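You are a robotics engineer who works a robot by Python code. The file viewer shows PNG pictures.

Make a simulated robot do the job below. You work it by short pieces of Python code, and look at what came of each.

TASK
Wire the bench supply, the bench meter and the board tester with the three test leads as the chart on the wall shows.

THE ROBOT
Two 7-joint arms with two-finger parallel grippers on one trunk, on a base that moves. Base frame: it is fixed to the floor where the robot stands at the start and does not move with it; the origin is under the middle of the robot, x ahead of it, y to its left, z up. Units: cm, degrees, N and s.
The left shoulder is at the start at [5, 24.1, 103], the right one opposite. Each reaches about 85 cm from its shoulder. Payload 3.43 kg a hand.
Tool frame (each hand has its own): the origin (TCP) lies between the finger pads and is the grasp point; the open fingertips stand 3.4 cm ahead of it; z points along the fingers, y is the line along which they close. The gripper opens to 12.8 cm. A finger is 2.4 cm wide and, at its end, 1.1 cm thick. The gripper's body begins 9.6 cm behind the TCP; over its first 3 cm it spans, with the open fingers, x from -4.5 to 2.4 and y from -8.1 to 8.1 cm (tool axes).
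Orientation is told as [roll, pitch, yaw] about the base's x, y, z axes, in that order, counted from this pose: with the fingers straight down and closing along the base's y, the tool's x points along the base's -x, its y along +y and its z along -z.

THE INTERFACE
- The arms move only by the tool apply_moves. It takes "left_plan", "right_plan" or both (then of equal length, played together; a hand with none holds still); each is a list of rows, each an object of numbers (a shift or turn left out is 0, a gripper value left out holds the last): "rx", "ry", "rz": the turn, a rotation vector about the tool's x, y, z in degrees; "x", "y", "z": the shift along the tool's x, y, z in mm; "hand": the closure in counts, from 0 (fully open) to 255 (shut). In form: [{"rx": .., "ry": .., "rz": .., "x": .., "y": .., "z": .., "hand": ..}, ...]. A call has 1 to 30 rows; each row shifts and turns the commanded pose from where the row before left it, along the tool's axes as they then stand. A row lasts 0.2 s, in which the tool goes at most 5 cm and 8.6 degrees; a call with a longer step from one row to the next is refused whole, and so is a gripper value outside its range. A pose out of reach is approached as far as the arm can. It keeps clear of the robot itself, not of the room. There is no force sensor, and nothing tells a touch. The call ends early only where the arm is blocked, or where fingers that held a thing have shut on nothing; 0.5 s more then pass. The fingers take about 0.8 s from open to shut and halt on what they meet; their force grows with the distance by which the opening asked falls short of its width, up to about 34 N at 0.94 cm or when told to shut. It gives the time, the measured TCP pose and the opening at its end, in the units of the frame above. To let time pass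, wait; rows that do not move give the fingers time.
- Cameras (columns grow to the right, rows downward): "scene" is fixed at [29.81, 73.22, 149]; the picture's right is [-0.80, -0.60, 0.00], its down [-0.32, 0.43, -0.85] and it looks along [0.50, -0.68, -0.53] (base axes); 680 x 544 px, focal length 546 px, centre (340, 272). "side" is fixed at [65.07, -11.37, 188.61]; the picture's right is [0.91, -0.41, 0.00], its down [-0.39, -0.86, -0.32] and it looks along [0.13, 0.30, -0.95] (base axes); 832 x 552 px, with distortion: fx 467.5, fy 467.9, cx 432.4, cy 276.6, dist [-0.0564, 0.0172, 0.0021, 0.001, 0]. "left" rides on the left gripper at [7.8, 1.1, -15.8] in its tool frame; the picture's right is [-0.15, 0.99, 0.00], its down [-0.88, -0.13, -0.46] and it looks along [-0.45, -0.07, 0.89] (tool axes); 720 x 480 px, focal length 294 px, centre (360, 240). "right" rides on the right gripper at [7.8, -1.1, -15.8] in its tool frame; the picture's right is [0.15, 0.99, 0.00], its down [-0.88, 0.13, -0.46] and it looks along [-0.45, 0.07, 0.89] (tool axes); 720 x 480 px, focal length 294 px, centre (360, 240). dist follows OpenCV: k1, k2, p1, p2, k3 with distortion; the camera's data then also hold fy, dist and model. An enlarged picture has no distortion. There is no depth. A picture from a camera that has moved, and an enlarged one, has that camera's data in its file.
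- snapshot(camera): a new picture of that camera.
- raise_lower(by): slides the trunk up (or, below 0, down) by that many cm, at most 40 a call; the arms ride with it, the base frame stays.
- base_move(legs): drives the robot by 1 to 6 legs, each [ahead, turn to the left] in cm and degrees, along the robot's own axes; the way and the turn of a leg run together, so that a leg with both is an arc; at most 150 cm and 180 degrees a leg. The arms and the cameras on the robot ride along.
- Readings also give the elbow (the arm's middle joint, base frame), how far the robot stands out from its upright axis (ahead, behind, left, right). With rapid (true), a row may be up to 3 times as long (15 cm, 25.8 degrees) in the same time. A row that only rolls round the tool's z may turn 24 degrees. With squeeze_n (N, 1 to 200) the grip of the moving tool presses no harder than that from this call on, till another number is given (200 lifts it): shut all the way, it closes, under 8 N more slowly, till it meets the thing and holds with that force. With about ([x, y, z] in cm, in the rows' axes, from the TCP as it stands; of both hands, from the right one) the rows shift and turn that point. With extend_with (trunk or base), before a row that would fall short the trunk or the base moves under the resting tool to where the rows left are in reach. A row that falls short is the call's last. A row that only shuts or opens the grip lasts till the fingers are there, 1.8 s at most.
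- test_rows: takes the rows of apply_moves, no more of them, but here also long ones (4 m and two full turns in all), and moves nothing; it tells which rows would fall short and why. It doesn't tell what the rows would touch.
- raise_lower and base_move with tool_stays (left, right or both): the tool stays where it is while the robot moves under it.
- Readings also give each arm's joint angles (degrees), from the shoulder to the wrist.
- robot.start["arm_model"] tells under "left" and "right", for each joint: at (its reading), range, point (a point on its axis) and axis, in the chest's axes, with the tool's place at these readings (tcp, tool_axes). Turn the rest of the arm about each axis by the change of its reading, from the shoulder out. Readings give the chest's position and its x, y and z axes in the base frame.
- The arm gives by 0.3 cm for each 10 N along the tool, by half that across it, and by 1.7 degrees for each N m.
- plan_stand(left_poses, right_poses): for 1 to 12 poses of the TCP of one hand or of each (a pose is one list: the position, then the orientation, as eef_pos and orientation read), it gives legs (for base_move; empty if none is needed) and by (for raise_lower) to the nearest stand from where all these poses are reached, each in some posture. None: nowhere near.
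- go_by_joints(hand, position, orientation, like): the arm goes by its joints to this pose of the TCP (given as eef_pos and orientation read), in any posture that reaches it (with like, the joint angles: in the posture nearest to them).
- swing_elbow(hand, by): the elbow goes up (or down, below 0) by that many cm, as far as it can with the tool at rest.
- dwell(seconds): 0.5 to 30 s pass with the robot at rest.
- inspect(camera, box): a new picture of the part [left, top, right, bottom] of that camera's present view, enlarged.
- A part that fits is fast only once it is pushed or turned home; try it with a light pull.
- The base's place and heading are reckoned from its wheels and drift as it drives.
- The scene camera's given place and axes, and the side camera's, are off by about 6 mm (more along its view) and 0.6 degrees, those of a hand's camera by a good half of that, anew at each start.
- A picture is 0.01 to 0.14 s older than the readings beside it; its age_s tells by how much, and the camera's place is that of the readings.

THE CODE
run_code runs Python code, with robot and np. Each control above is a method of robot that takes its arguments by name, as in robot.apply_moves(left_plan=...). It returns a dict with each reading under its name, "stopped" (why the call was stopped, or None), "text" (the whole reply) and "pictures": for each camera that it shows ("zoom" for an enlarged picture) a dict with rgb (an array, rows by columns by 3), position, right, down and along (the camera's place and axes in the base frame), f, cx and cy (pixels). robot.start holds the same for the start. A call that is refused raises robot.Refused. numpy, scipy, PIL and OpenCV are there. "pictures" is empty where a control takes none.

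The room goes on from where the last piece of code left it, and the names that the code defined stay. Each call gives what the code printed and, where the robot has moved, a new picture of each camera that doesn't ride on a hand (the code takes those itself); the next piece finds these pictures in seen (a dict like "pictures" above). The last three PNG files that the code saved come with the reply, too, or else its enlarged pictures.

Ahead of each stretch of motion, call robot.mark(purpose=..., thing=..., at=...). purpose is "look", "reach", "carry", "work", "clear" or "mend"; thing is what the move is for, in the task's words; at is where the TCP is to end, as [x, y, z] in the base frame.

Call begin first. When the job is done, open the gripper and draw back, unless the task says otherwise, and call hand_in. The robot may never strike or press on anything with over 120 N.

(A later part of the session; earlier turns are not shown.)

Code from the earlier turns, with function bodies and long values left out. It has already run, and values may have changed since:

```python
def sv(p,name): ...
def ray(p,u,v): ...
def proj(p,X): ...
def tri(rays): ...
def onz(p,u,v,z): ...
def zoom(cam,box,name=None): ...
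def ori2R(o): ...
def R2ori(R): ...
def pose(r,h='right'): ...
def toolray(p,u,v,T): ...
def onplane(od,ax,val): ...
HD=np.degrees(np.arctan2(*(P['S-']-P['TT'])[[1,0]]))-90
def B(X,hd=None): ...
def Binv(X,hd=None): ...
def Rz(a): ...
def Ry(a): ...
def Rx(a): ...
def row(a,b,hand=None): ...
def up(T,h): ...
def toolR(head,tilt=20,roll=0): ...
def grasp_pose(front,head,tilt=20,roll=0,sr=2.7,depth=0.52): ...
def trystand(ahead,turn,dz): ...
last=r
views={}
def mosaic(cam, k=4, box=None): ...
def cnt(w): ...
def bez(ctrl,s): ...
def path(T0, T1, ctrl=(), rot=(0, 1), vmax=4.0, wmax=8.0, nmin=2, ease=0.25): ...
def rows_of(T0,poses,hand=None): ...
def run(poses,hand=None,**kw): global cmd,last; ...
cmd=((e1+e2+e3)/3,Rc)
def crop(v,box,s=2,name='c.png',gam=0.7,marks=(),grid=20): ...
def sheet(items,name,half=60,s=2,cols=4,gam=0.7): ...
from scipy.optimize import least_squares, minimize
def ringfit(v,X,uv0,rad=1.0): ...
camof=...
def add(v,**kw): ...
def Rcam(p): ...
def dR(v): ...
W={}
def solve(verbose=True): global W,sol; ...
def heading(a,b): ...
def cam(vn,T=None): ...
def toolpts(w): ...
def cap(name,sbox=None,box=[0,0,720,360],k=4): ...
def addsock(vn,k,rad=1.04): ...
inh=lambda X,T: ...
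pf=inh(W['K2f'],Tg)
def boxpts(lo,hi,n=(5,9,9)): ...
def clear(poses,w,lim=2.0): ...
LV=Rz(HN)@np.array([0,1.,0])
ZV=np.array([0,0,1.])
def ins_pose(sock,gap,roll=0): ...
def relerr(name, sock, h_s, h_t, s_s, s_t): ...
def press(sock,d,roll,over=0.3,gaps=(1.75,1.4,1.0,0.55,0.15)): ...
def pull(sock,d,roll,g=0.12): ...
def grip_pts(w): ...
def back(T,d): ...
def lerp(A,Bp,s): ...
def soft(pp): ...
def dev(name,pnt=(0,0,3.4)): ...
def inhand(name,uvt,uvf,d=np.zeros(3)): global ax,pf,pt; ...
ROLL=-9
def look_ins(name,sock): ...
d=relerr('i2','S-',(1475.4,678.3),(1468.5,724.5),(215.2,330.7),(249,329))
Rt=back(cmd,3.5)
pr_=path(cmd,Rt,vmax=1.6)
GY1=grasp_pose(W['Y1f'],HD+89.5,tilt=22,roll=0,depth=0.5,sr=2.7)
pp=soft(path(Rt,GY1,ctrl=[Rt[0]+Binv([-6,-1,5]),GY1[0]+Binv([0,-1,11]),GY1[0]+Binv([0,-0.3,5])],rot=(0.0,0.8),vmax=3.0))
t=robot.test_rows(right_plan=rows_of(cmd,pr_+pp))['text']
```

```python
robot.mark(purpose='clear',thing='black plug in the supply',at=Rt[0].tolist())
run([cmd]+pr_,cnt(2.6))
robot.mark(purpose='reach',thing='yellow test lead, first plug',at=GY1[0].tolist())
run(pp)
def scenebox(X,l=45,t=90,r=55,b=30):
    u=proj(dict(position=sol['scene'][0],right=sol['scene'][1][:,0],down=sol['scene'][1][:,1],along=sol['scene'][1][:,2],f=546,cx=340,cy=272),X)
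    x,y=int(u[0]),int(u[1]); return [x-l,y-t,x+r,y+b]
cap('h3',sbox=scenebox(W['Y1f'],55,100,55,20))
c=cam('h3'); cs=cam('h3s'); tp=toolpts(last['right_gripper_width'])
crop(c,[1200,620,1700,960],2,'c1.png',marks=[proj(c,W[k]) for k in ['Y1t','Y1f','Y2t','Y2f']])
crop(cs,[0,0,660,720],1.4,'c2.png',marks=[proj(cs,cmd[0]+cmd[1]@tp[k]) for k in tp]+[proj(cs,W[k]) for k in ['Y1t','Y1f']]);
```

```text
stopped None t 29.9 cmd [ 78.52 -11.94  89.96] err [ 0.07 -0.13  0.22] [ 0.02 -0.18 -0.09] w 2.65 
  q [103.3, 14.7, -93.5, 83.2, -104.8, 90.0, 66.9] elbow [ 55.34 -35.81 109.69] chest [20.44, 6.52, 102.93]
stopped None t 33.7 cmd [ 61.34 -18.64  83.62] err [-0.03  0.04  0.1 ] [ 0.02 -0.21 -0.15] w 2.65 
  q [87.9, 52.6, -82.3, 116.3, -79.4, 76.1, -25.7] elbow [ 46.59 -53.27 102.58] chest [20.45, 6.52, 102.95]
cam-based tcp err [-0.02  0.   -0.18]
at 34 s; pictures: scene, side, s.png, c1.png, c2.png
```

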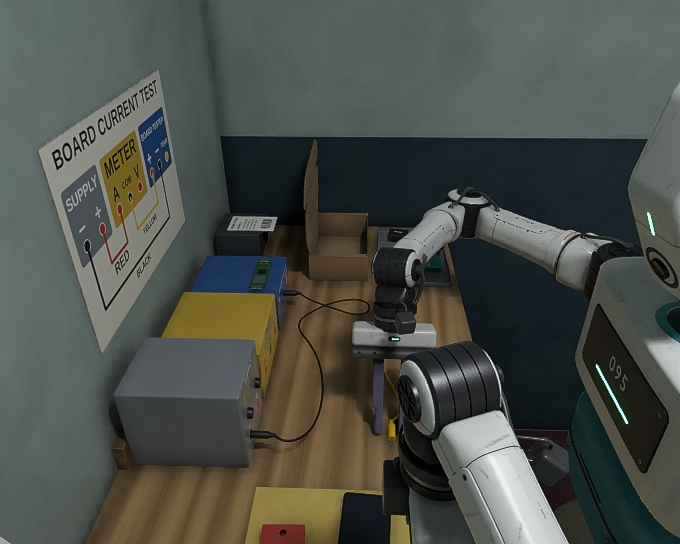

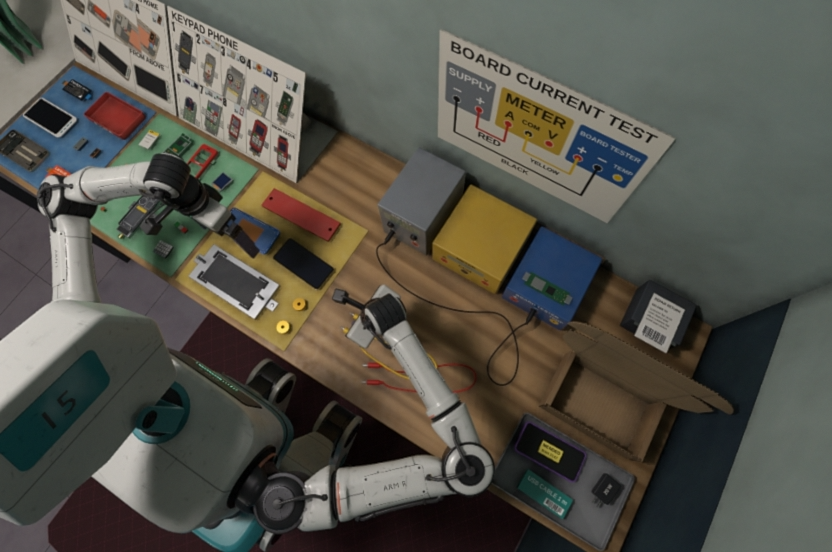

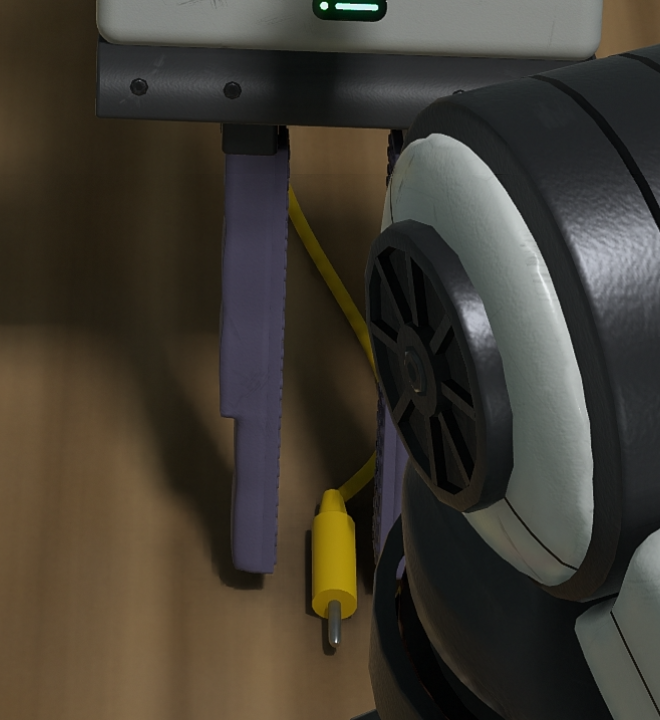

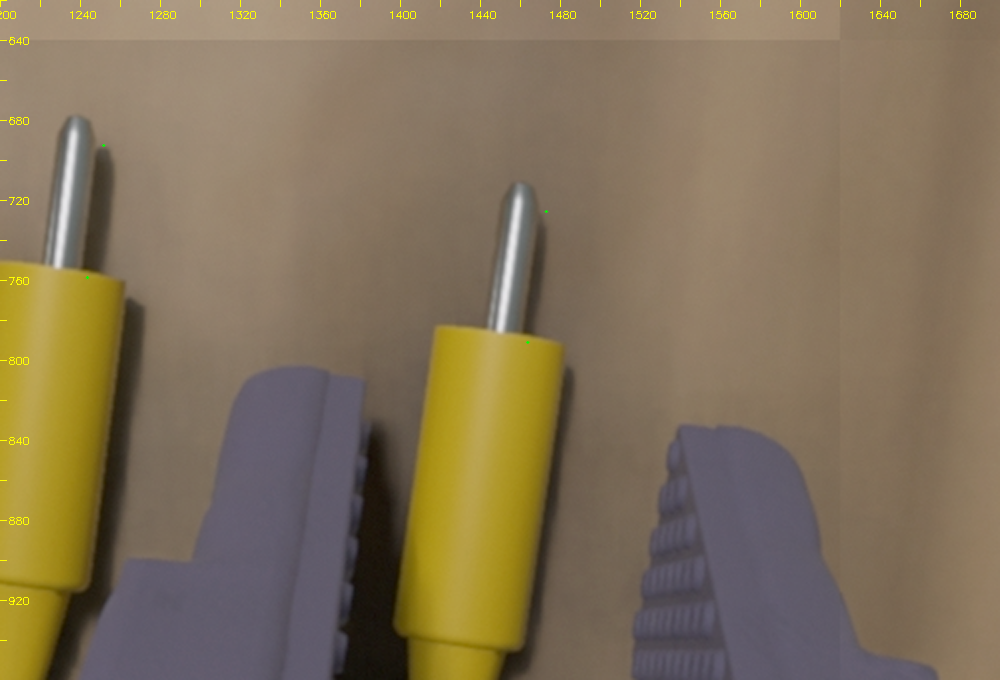

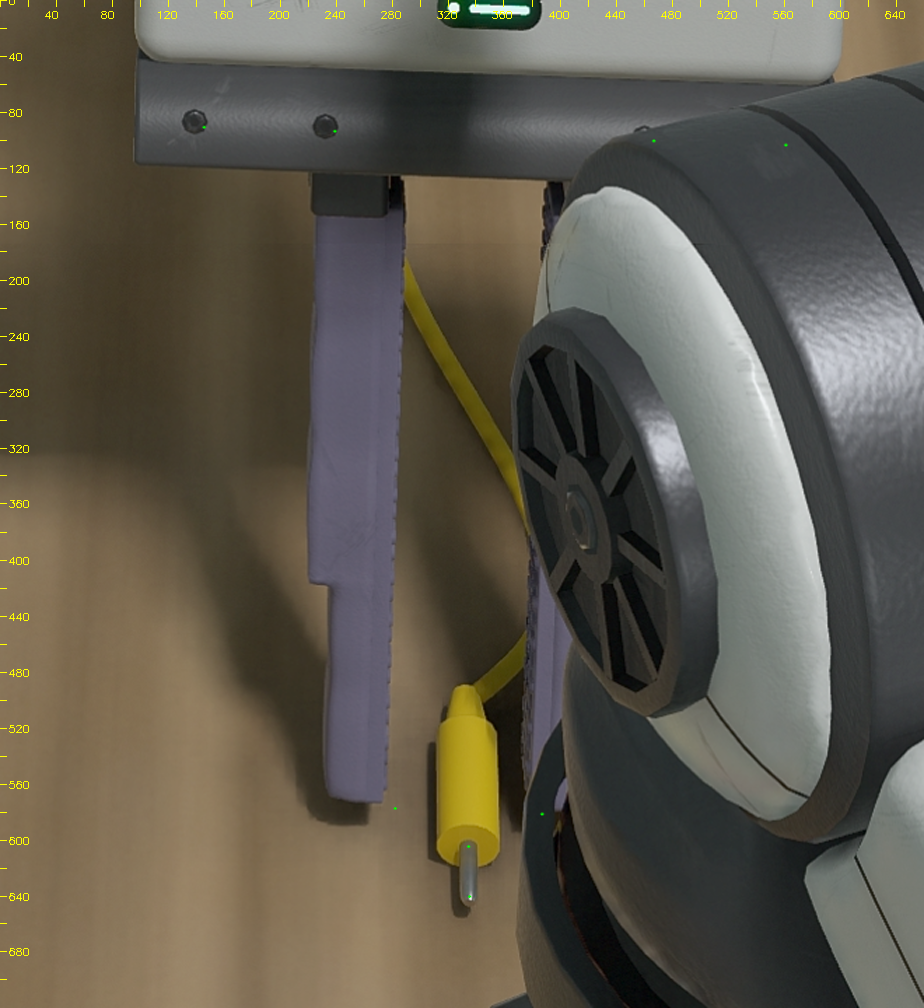

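```python
def fitshift(name,hobs,sobs=()):
    T=views[name]['cmd']; tp=toolpts(views[name]['read']['right_gripper_width'])
    def f(d):
        T2=(T[0]+d,T[1]); c=cam(name,T2); o=[]
        for X,uv in hobs: o+=list((proj(c,X)-uv)/57/0.03)
        for k,uv in sobs: o+=list((proj(cam(name+'s'),T2[0]+T2[1]@tp[k])-uv)/37/0.03)
        return np.r_[o,d/0.2]
    r=least_squares(f,np.zeros(3)); print('shift',B(r.x),r.fun); return r.x
d=fitshift('h3',[(W['Y1t'],(1460,719)),(W['Y1f'],(1449.7,787)),(W['Y2t'],(1238,686))],[('fp',(273.5,573)),('s3',(139.3,86.8)),('s2',(232.7,90))])
G=(cmd[0]-d*[1,1,0.8],cmd[1])
run([G,G,G],[cnt(1.9),255,255])
cap('g3',sbox=scenebox(W['Y1f'],55,100,55,20)); c=cam('g3')
crop(c,[1200,620,1700,960],2,'c1.png',marks=[proj(c,W[k]) for k in ['Y1t','Y1f','Y2t','Y2f']]);
```

```text
shift [ 0.22 -0.08  0.06] [ 0.76  0.67  1.4  -0.96  1.29  0.57  0.54  0.33 -1.75  0.07 -1.85 -0.24  1.13  0.3   0.29]
stopped None t 34.6 cmd [ 61.12 -18.56  83.57] err [-0.03  0.04  0.2 ] [-0.06 -0.27 -0.15] w 1.04 
  q [87.9, 52.6, -82.3, 116.9, -79.6, 76.0, -25.1] elbow [ 46.59 -53.27 102.58] chest [20.44, 6.52, 102.95]
cam-based tcp err [-0.05  0.17  0.06]
at 35 s; pictures: scene, side, r.png, s.png, c1.png
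```

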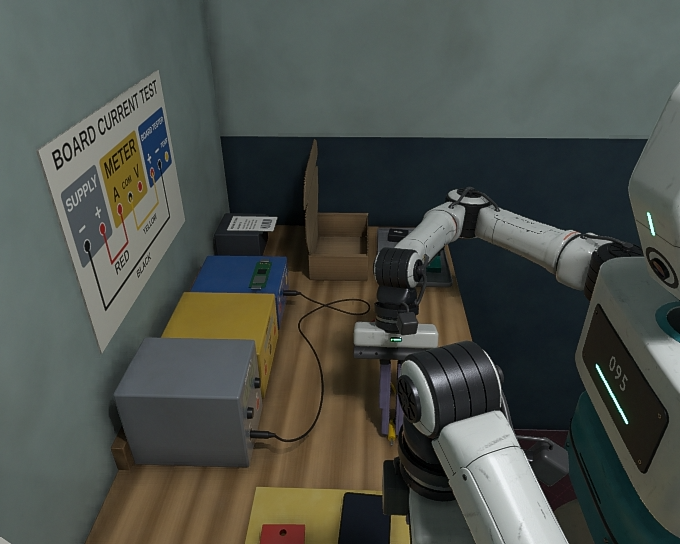

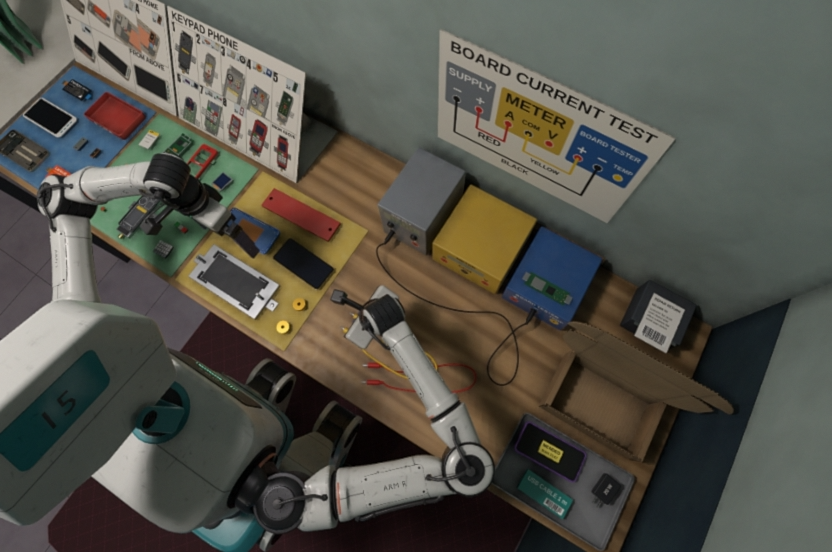

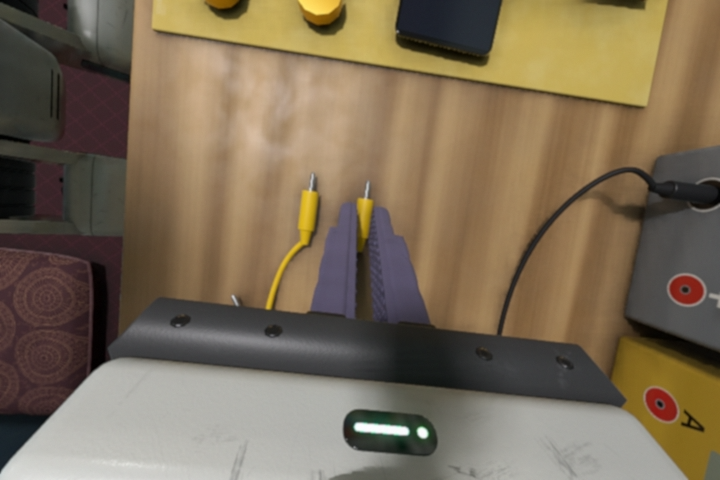

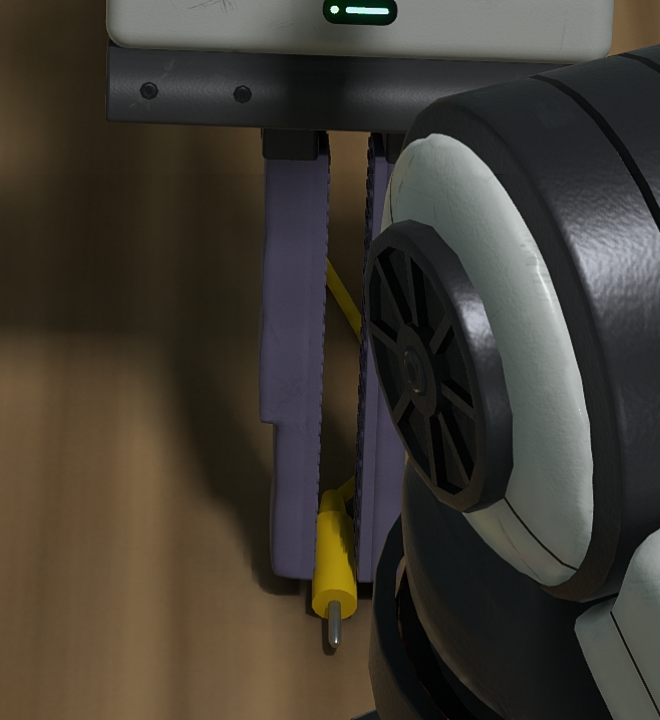

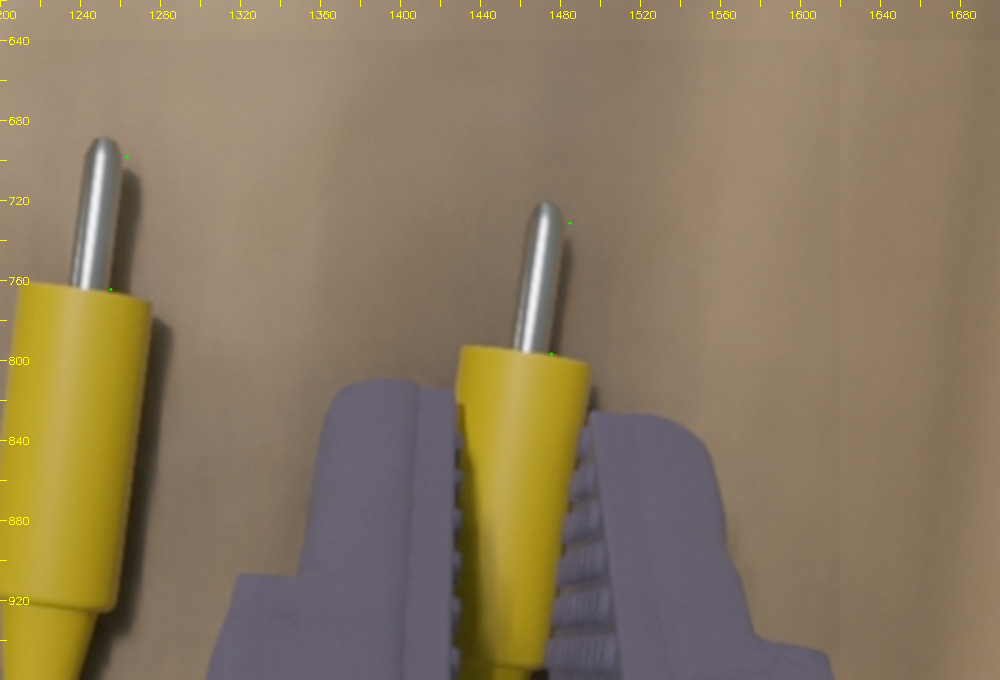

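```python
inhand('g3',(1472.5,730),(1463,797.3),d*[1,0,1])
ROLL=0; SK='T+'
I=ins_pose(SK,2.1,ROLL)
pp=soft(path(cmd,I,ctrl=[cmd[0]+Binv([0,-2,11]),I[0]+Binv([-10,3,6])],rot=(0.03,0.92),vmax=3.5))
clear(pp,1.1); clear([ins_pose(SK,-0.2,ROLL)],2.6); t=robot.test_rows(right_plan=rows_of(cmd,pp+[ins_pose(SK,-0.5,ROLL)]))['text']; print(len(pp),t); assert 'every row' in t
robot.mark(purpose='carry',thing='yellow test lead to the board tester plus socket',at=ins_pose(SK,0,ROLL)[0].tolist())
run(pp)
c,cs=look_ins('i3',SK)
print(ringfit(c,W[SK],proj(c,W[SK]),1.06),ringfit(cs,W[SK],proj(cs,W[SK]),1.06))
```

```text
pf [1.38 0.   3.93] pt [2.5  0.01 4.38] len 1.2099715234749113 tilt 22.00000000000002 yaw 0.27789604120718286
clear {('tip', 'table'): (0.98, 0)}
clear {('tip', 'meter'): (1.94, 0), ('tip', 'tester'): (0.17, 0), ('fing', 'tester'): (1.69, 0)}
19 every row is in reach
stopped None t 39.6 cmd [ 78.53 -46.3   87.01] err [-0.12  0.11  0.11] [ 0.06 -0.08 -0.09] w 1.03 
  q [93.4, 63.2, -84.0, 87.2, -98.0, 78.9, 24.5] elbow [ 42.03 -56.7  104.24] chest [20.51, 6.47, 103.05]
cam-based tcp err [-0.18  0.27 -0.01]
hand [array([1479.55,  680.09]), array([1472.5,  730. ]), array([1463. ,  797.3])] 
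scene [array([211.57, 331.44]), array([237.39, 331.93]), array([272.51, 332.59]), array([381.57, 334.65])]
(array([1486.06,  678.73]), np.float64(1.0158925798835372), np.float64(10.244764558620862)) (array([211.51, 331.45]), np.float64(1.00717178695243), np.float64(9.192396337902654))
at 40 s; pictures: scene, side, s.png, c1.png, c2.png
```

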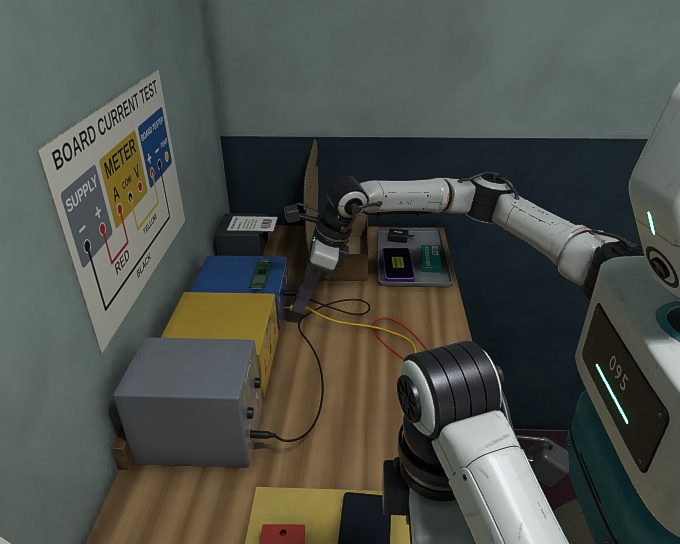

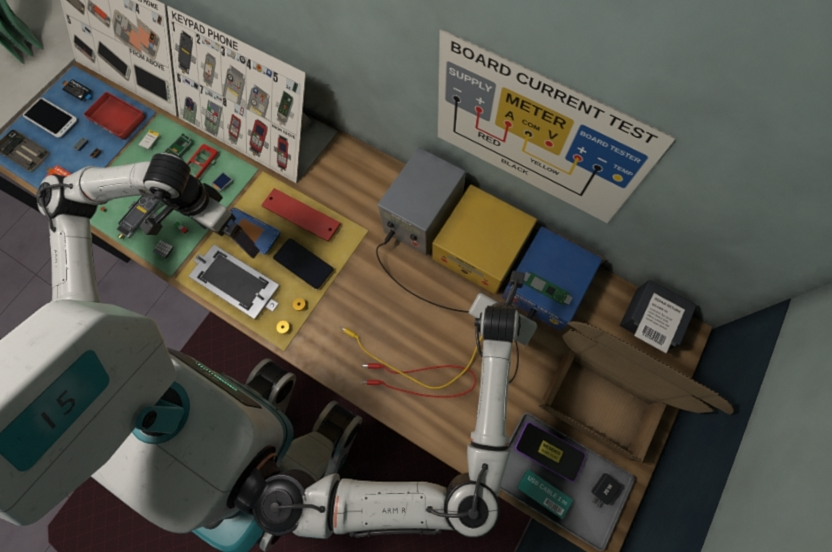

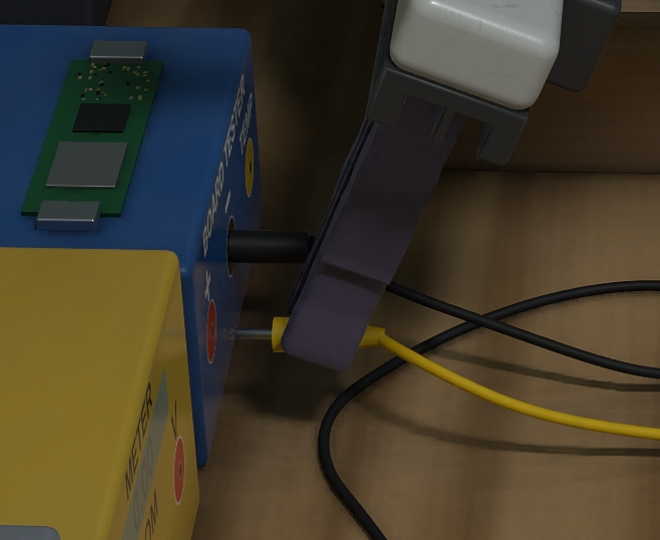

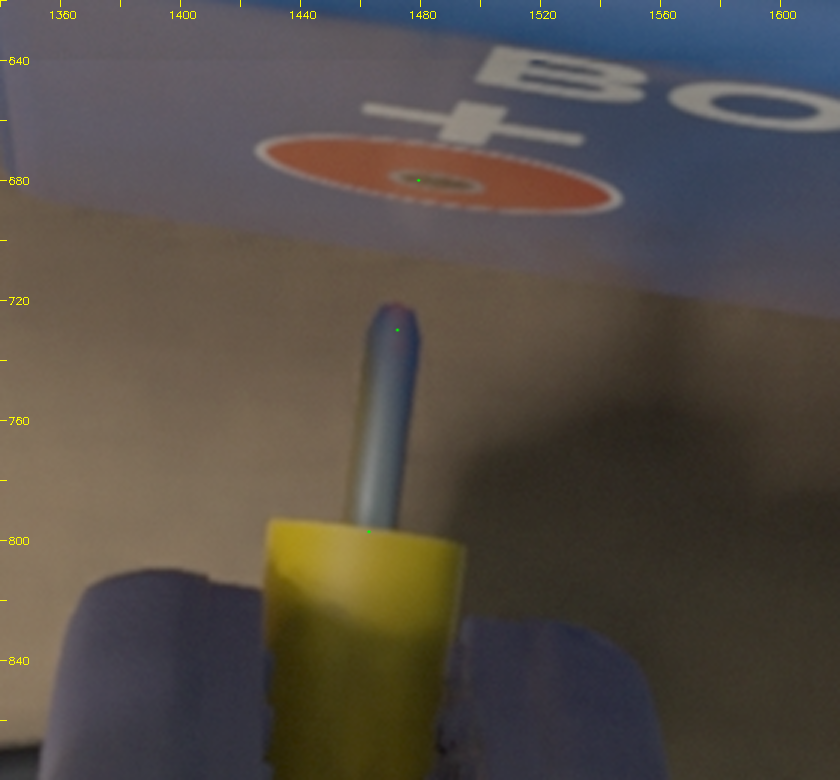

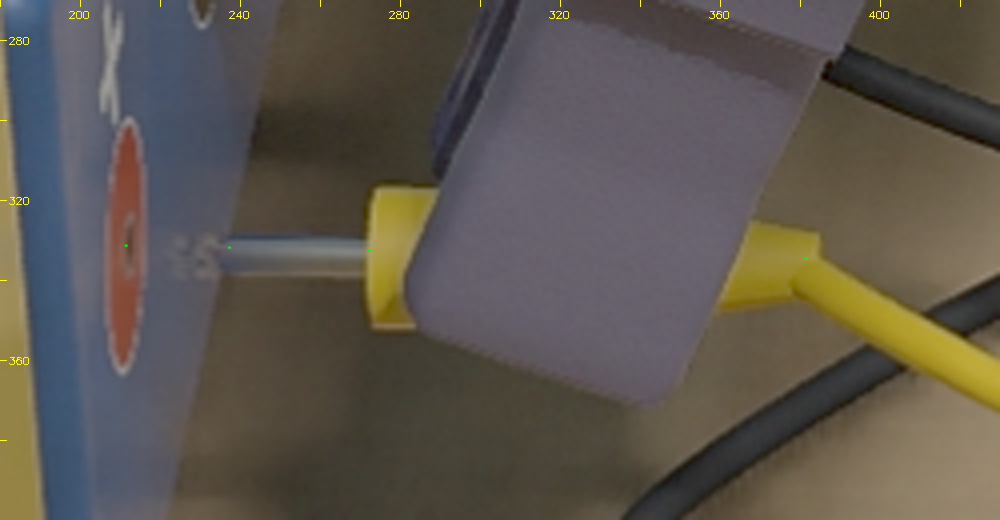

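```python
d=relerr('i3',SK,(1486.1,678.6),(1471.7,729.7),(211.5,331.4),(238.7,333.9))
robot.mark(purpose='work',thing='press the yellow plug into the board tester plus socket',at=(ins_pose(SK,0,ROLL)[0]-d).tolist())
press(SK,d,ROLL,over=0.33)
c,cs=look_ins('p3',SK)
```

```text
hand offset [-0.05  0.13  0.01] res [ 0.   -0.01  0.01  0.  ]
stopped None t 41.3 cmd [ 81.01 -46.42  87.  ] err [-0.76  0.09  0.24] [-0.21  0.95  0.35] w 1.03 
  q [93.2, 59.3, -83.7, 80.1, -96.9, 79.4, 20.8] elbow [ 43.81 -55.62 104.49] chest [20.31, 6.55, 103.07]
cam-based tcp err [-0.39 -0.01  0.02]
hand [array([1453.06,  817.44]), array([1472.5,  730. ]), array([1463. ,  797.3])] 
scene [array([211.57, 331.44]), array([165.97, 328.63]), array([201.  , 329.29]), array([309.76, 331.34])]
at 41 s; pictures: scene, side, s.png, c1.png, c2.png
```

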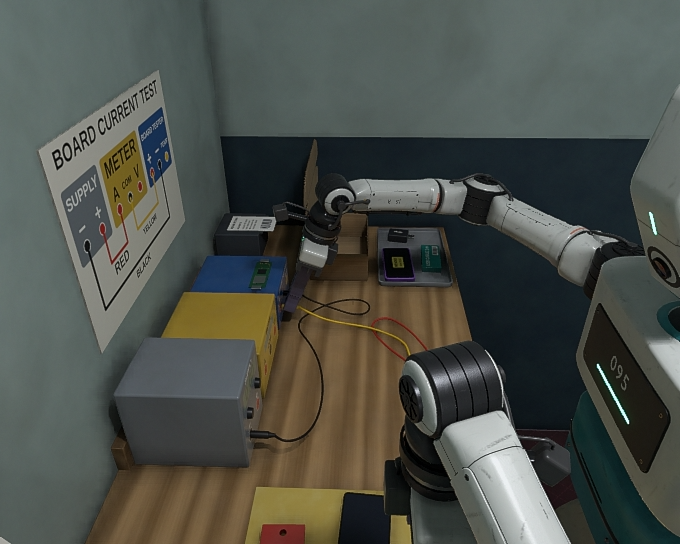

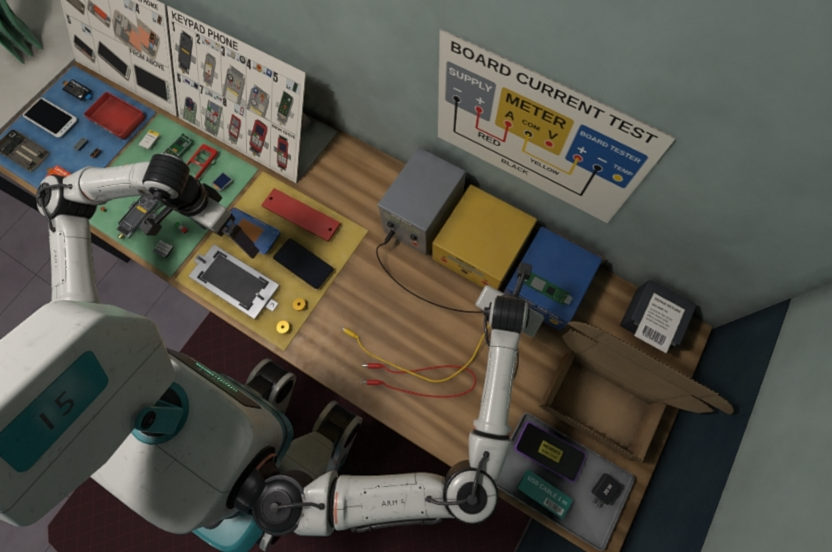

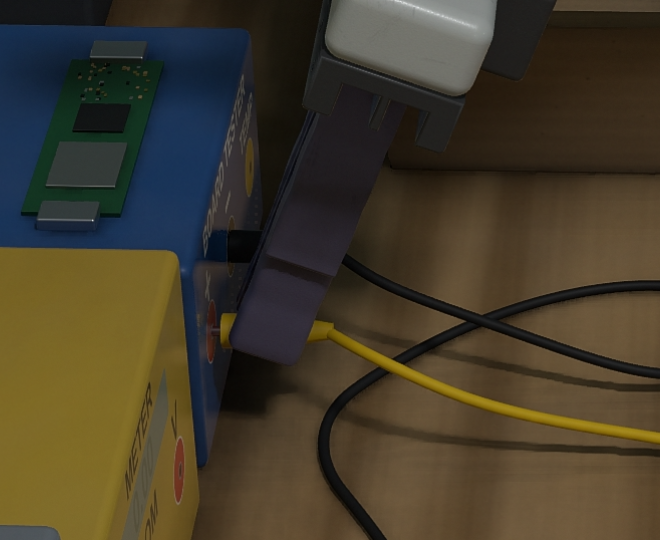

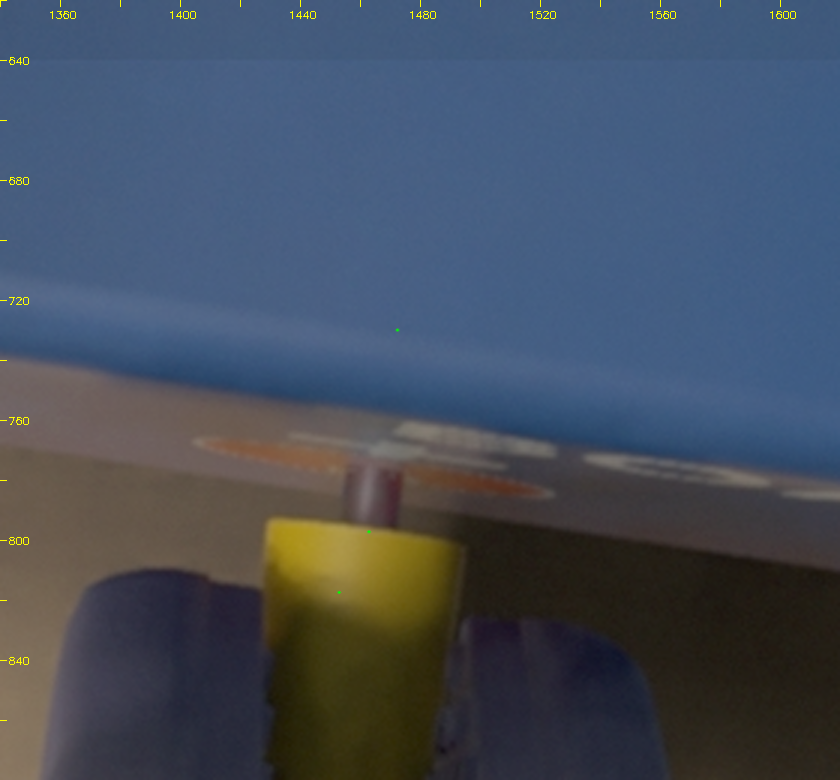

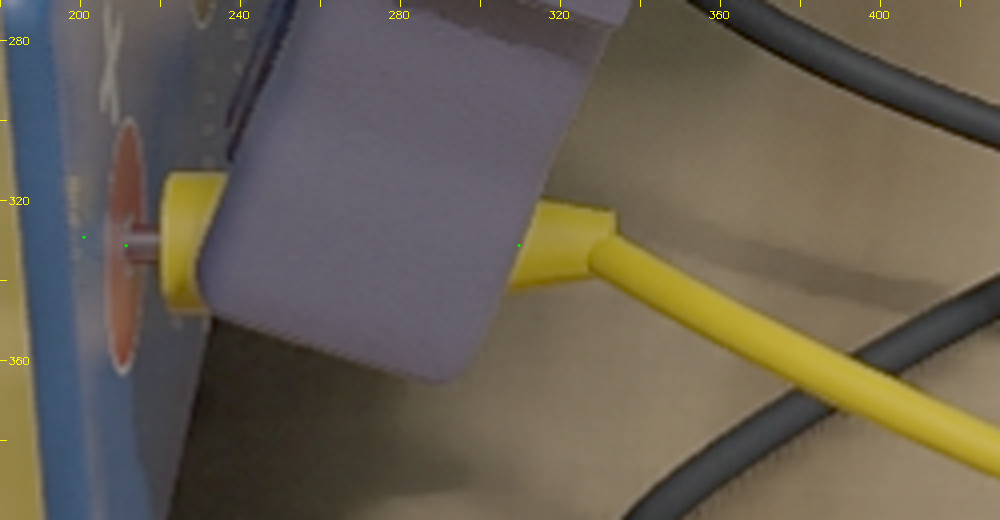

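```python
def ins_adj(sock,gap,roll,d,pitch=0,dz=0,yaw=0):
    T=ins_pose(sock,gap,roll); f=T[0]+T[1]@pf-d+np.array([0,0,dz]); R=dR(-pitch*LV+yaw*ZV)@T[1]
    return f-R@pf,R
run([ins_adj(SK,-0.30,ROLL,d,0.5,-0.06,-0.15),ins_adj(SK,-0.36,ROLL,d,1.0,-0.12,-0.3)])
c,cs=look_ins('p3b',SK)
```

```text
stopped None t 42.0 cmd [ 80.98 -46.4   86.83] err [-0.55  0.14  0.23] [-0.15  0.38  0.34] w 1.03 
  q [92.8, 60.0, -83.7, 81.7, -98.1, 77.9, 22.0] elbow [ 43.5  -55.84 104.2 ] chest [20.34, 6.55, 103.08]
cam-based tcp err [-0.34  0.14  0.08]
hand [array([1453.44,  818.83]), array([1472.5,  730. ]), array([1463. ,  797.3])] 
scene [array([211.57, 331.44]), array([165.35, 330.85]), array([200.37, 332.12]), array([309.07, 336.05])]
at 42 s; pictures: scene, side, s.png, c1.png, c2.png
```

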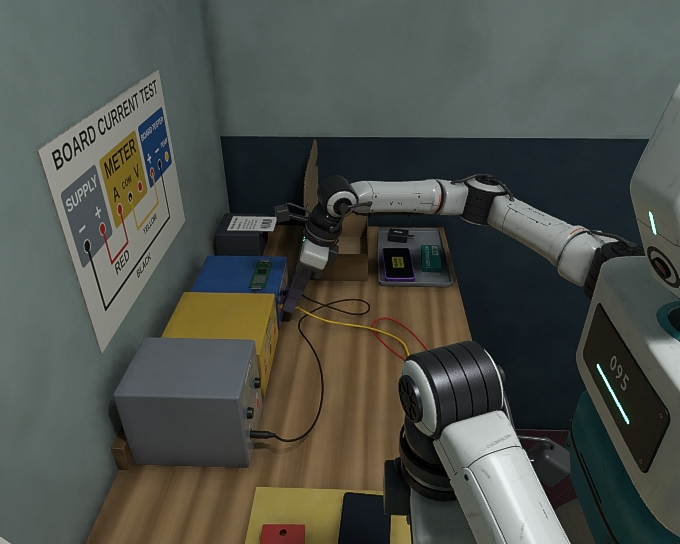

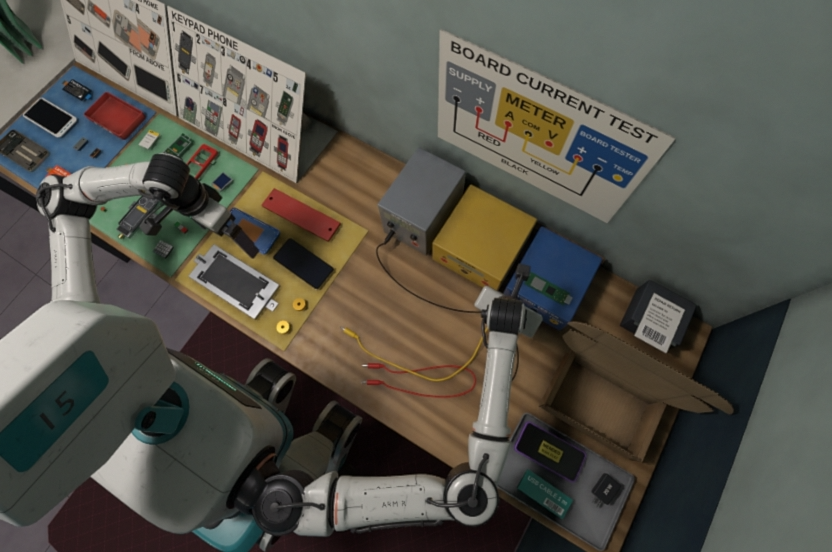

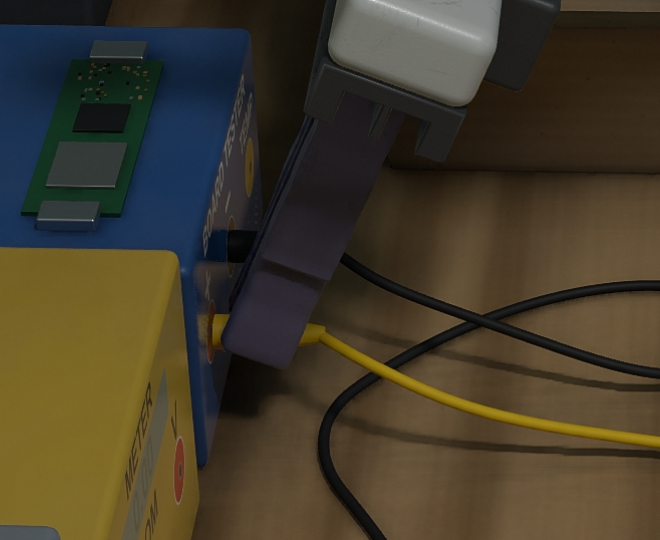

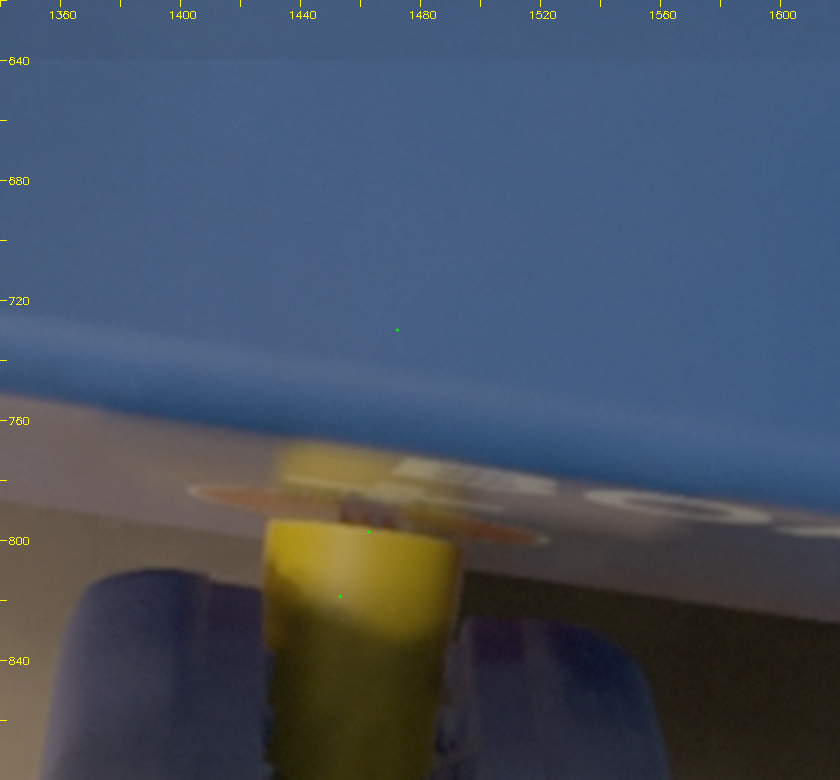

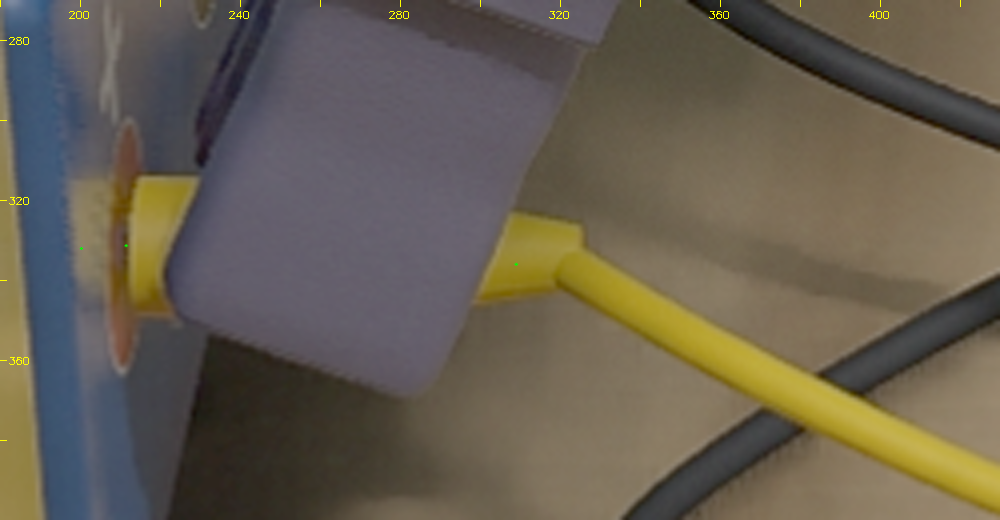

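```python
run([ins_adj(SK,-0.5,ROLL,d,1.0,-0.13,-0.3),ins_adj(SK,-0.62,ROLL,d,1.0,-0.14,-0.3)])
c,cs=look_ins('p3c',SK)
```

```text
stopped None t 42.6 cmd [ 81.24 -46.4   86.81] err [-0.57  0.19  0.28] [-0.25  0.68  0.38] w 1.03 
  q [92.9, 59.7, -83.7, 81.0, -98.0, 78.1, 21.8] elbow [ 43.4  -55.84 104.13] chest [20.32, 6.55, 103.07]
cam-based tcp err [-0.48  0.15  0.18]
hand [array([1451.58,  833.23]), array([1472.5,  730. ]), array([1463. ,  797.3])] 
scene [array([211.57, 331.44]), array([157.87, 331.18]), array([192.88, 332.45]), array([301.56, 336.38])]
at 43 s; pictures: scene, side, s.png, c1.png, c2.png
```

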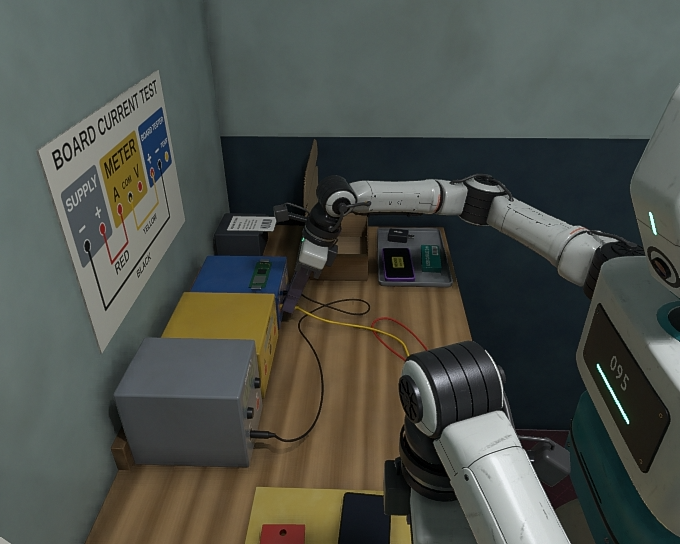

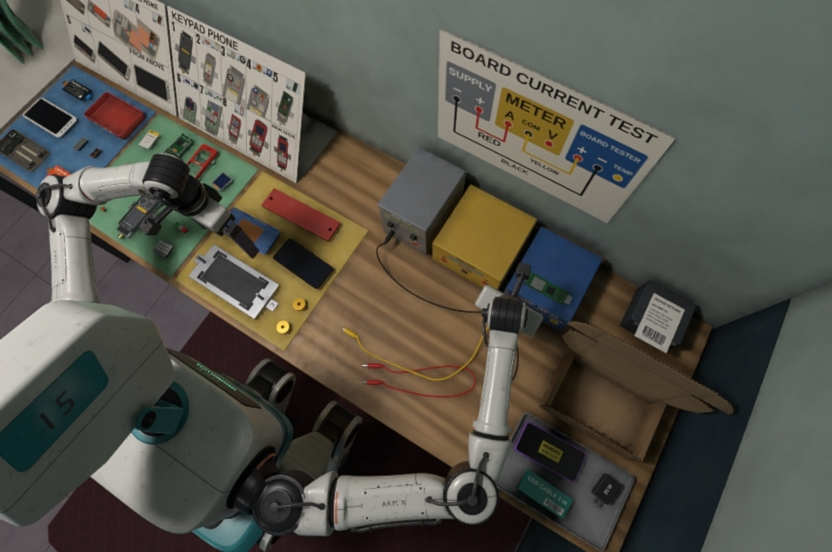

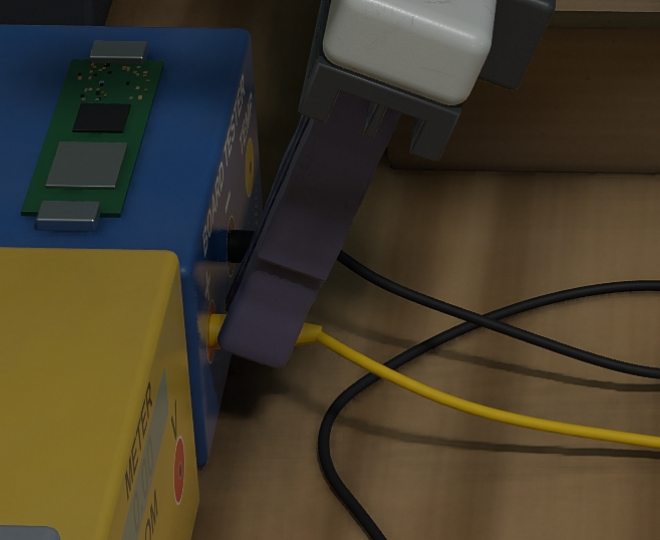

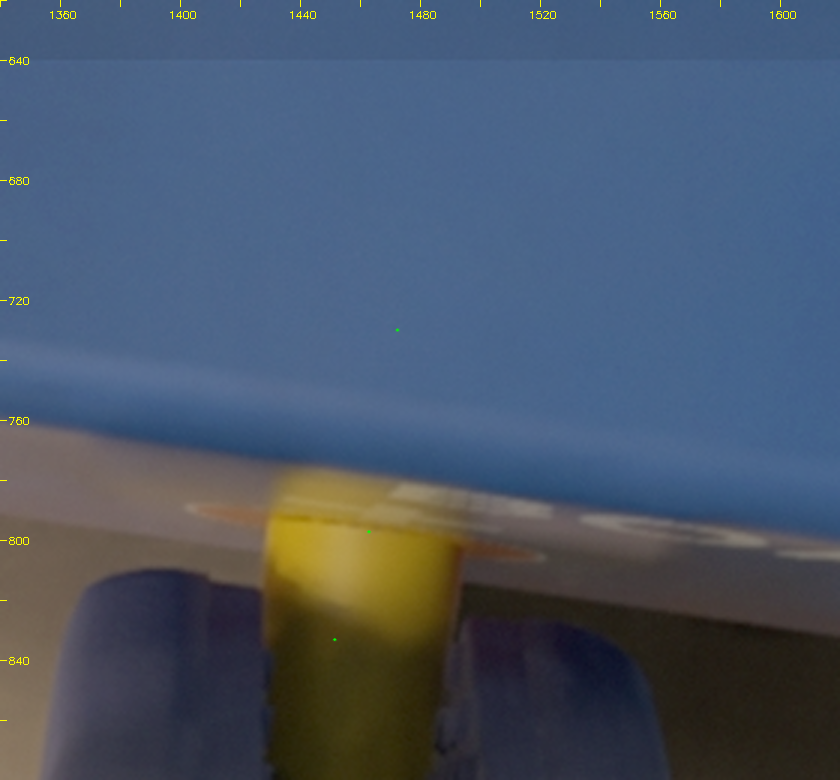

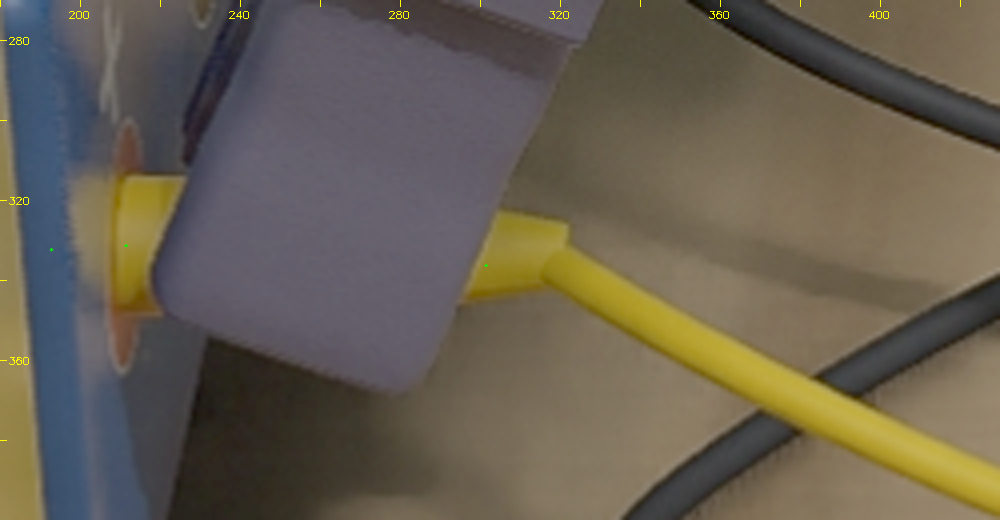

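```python
T=ins_adj(SK,0.15,ROLL,d,0.3,-0.04,-0.1)
robot.mark(purpose='work',thing='light pull on the yellow plug',at=T[0].tolist())
run([lerp(cmd,T,0.7),T])
c,cs=look_ins('q3',SK)
views['sd1']=mosaic('side',6,[320,305,460,400]); camof['sd1']='side'; cd=cam('sd1')
crop(cd,[80,80,480,520],2,'c1.png',marks=[proj(cd,W[k]) for k in ['Y2t','Y2f','R1t','R1f','R2t','R2f']]);
```

```text
stopped None t 43.3 cmd [ 80.51 -46.42  86.94] err [0.14 0.22 0.14] [ 0.17 -0.25  0.01] w 1.03 
  q [95.0, 60.1, -86.3, 81.8, -97.2, 77.3, 22.5] elbow [ 43.32 -55.91 104.62] chest [20.48, 6.59, 102.86]
cam-based tcp err [-0.04  0.24  0.05]
hand [array([1456.95,  790.76]), array([1472.5,  730. ]), array([1463. ,  797.3])] 
scene [array([211.57, 331.44]), array([179.94, 329.66]), array([214.98, 330.5 ]), array([323.76, 333.13])]
at 43 s; pictures: scene, side, s.png, c2.png, c1.png
```

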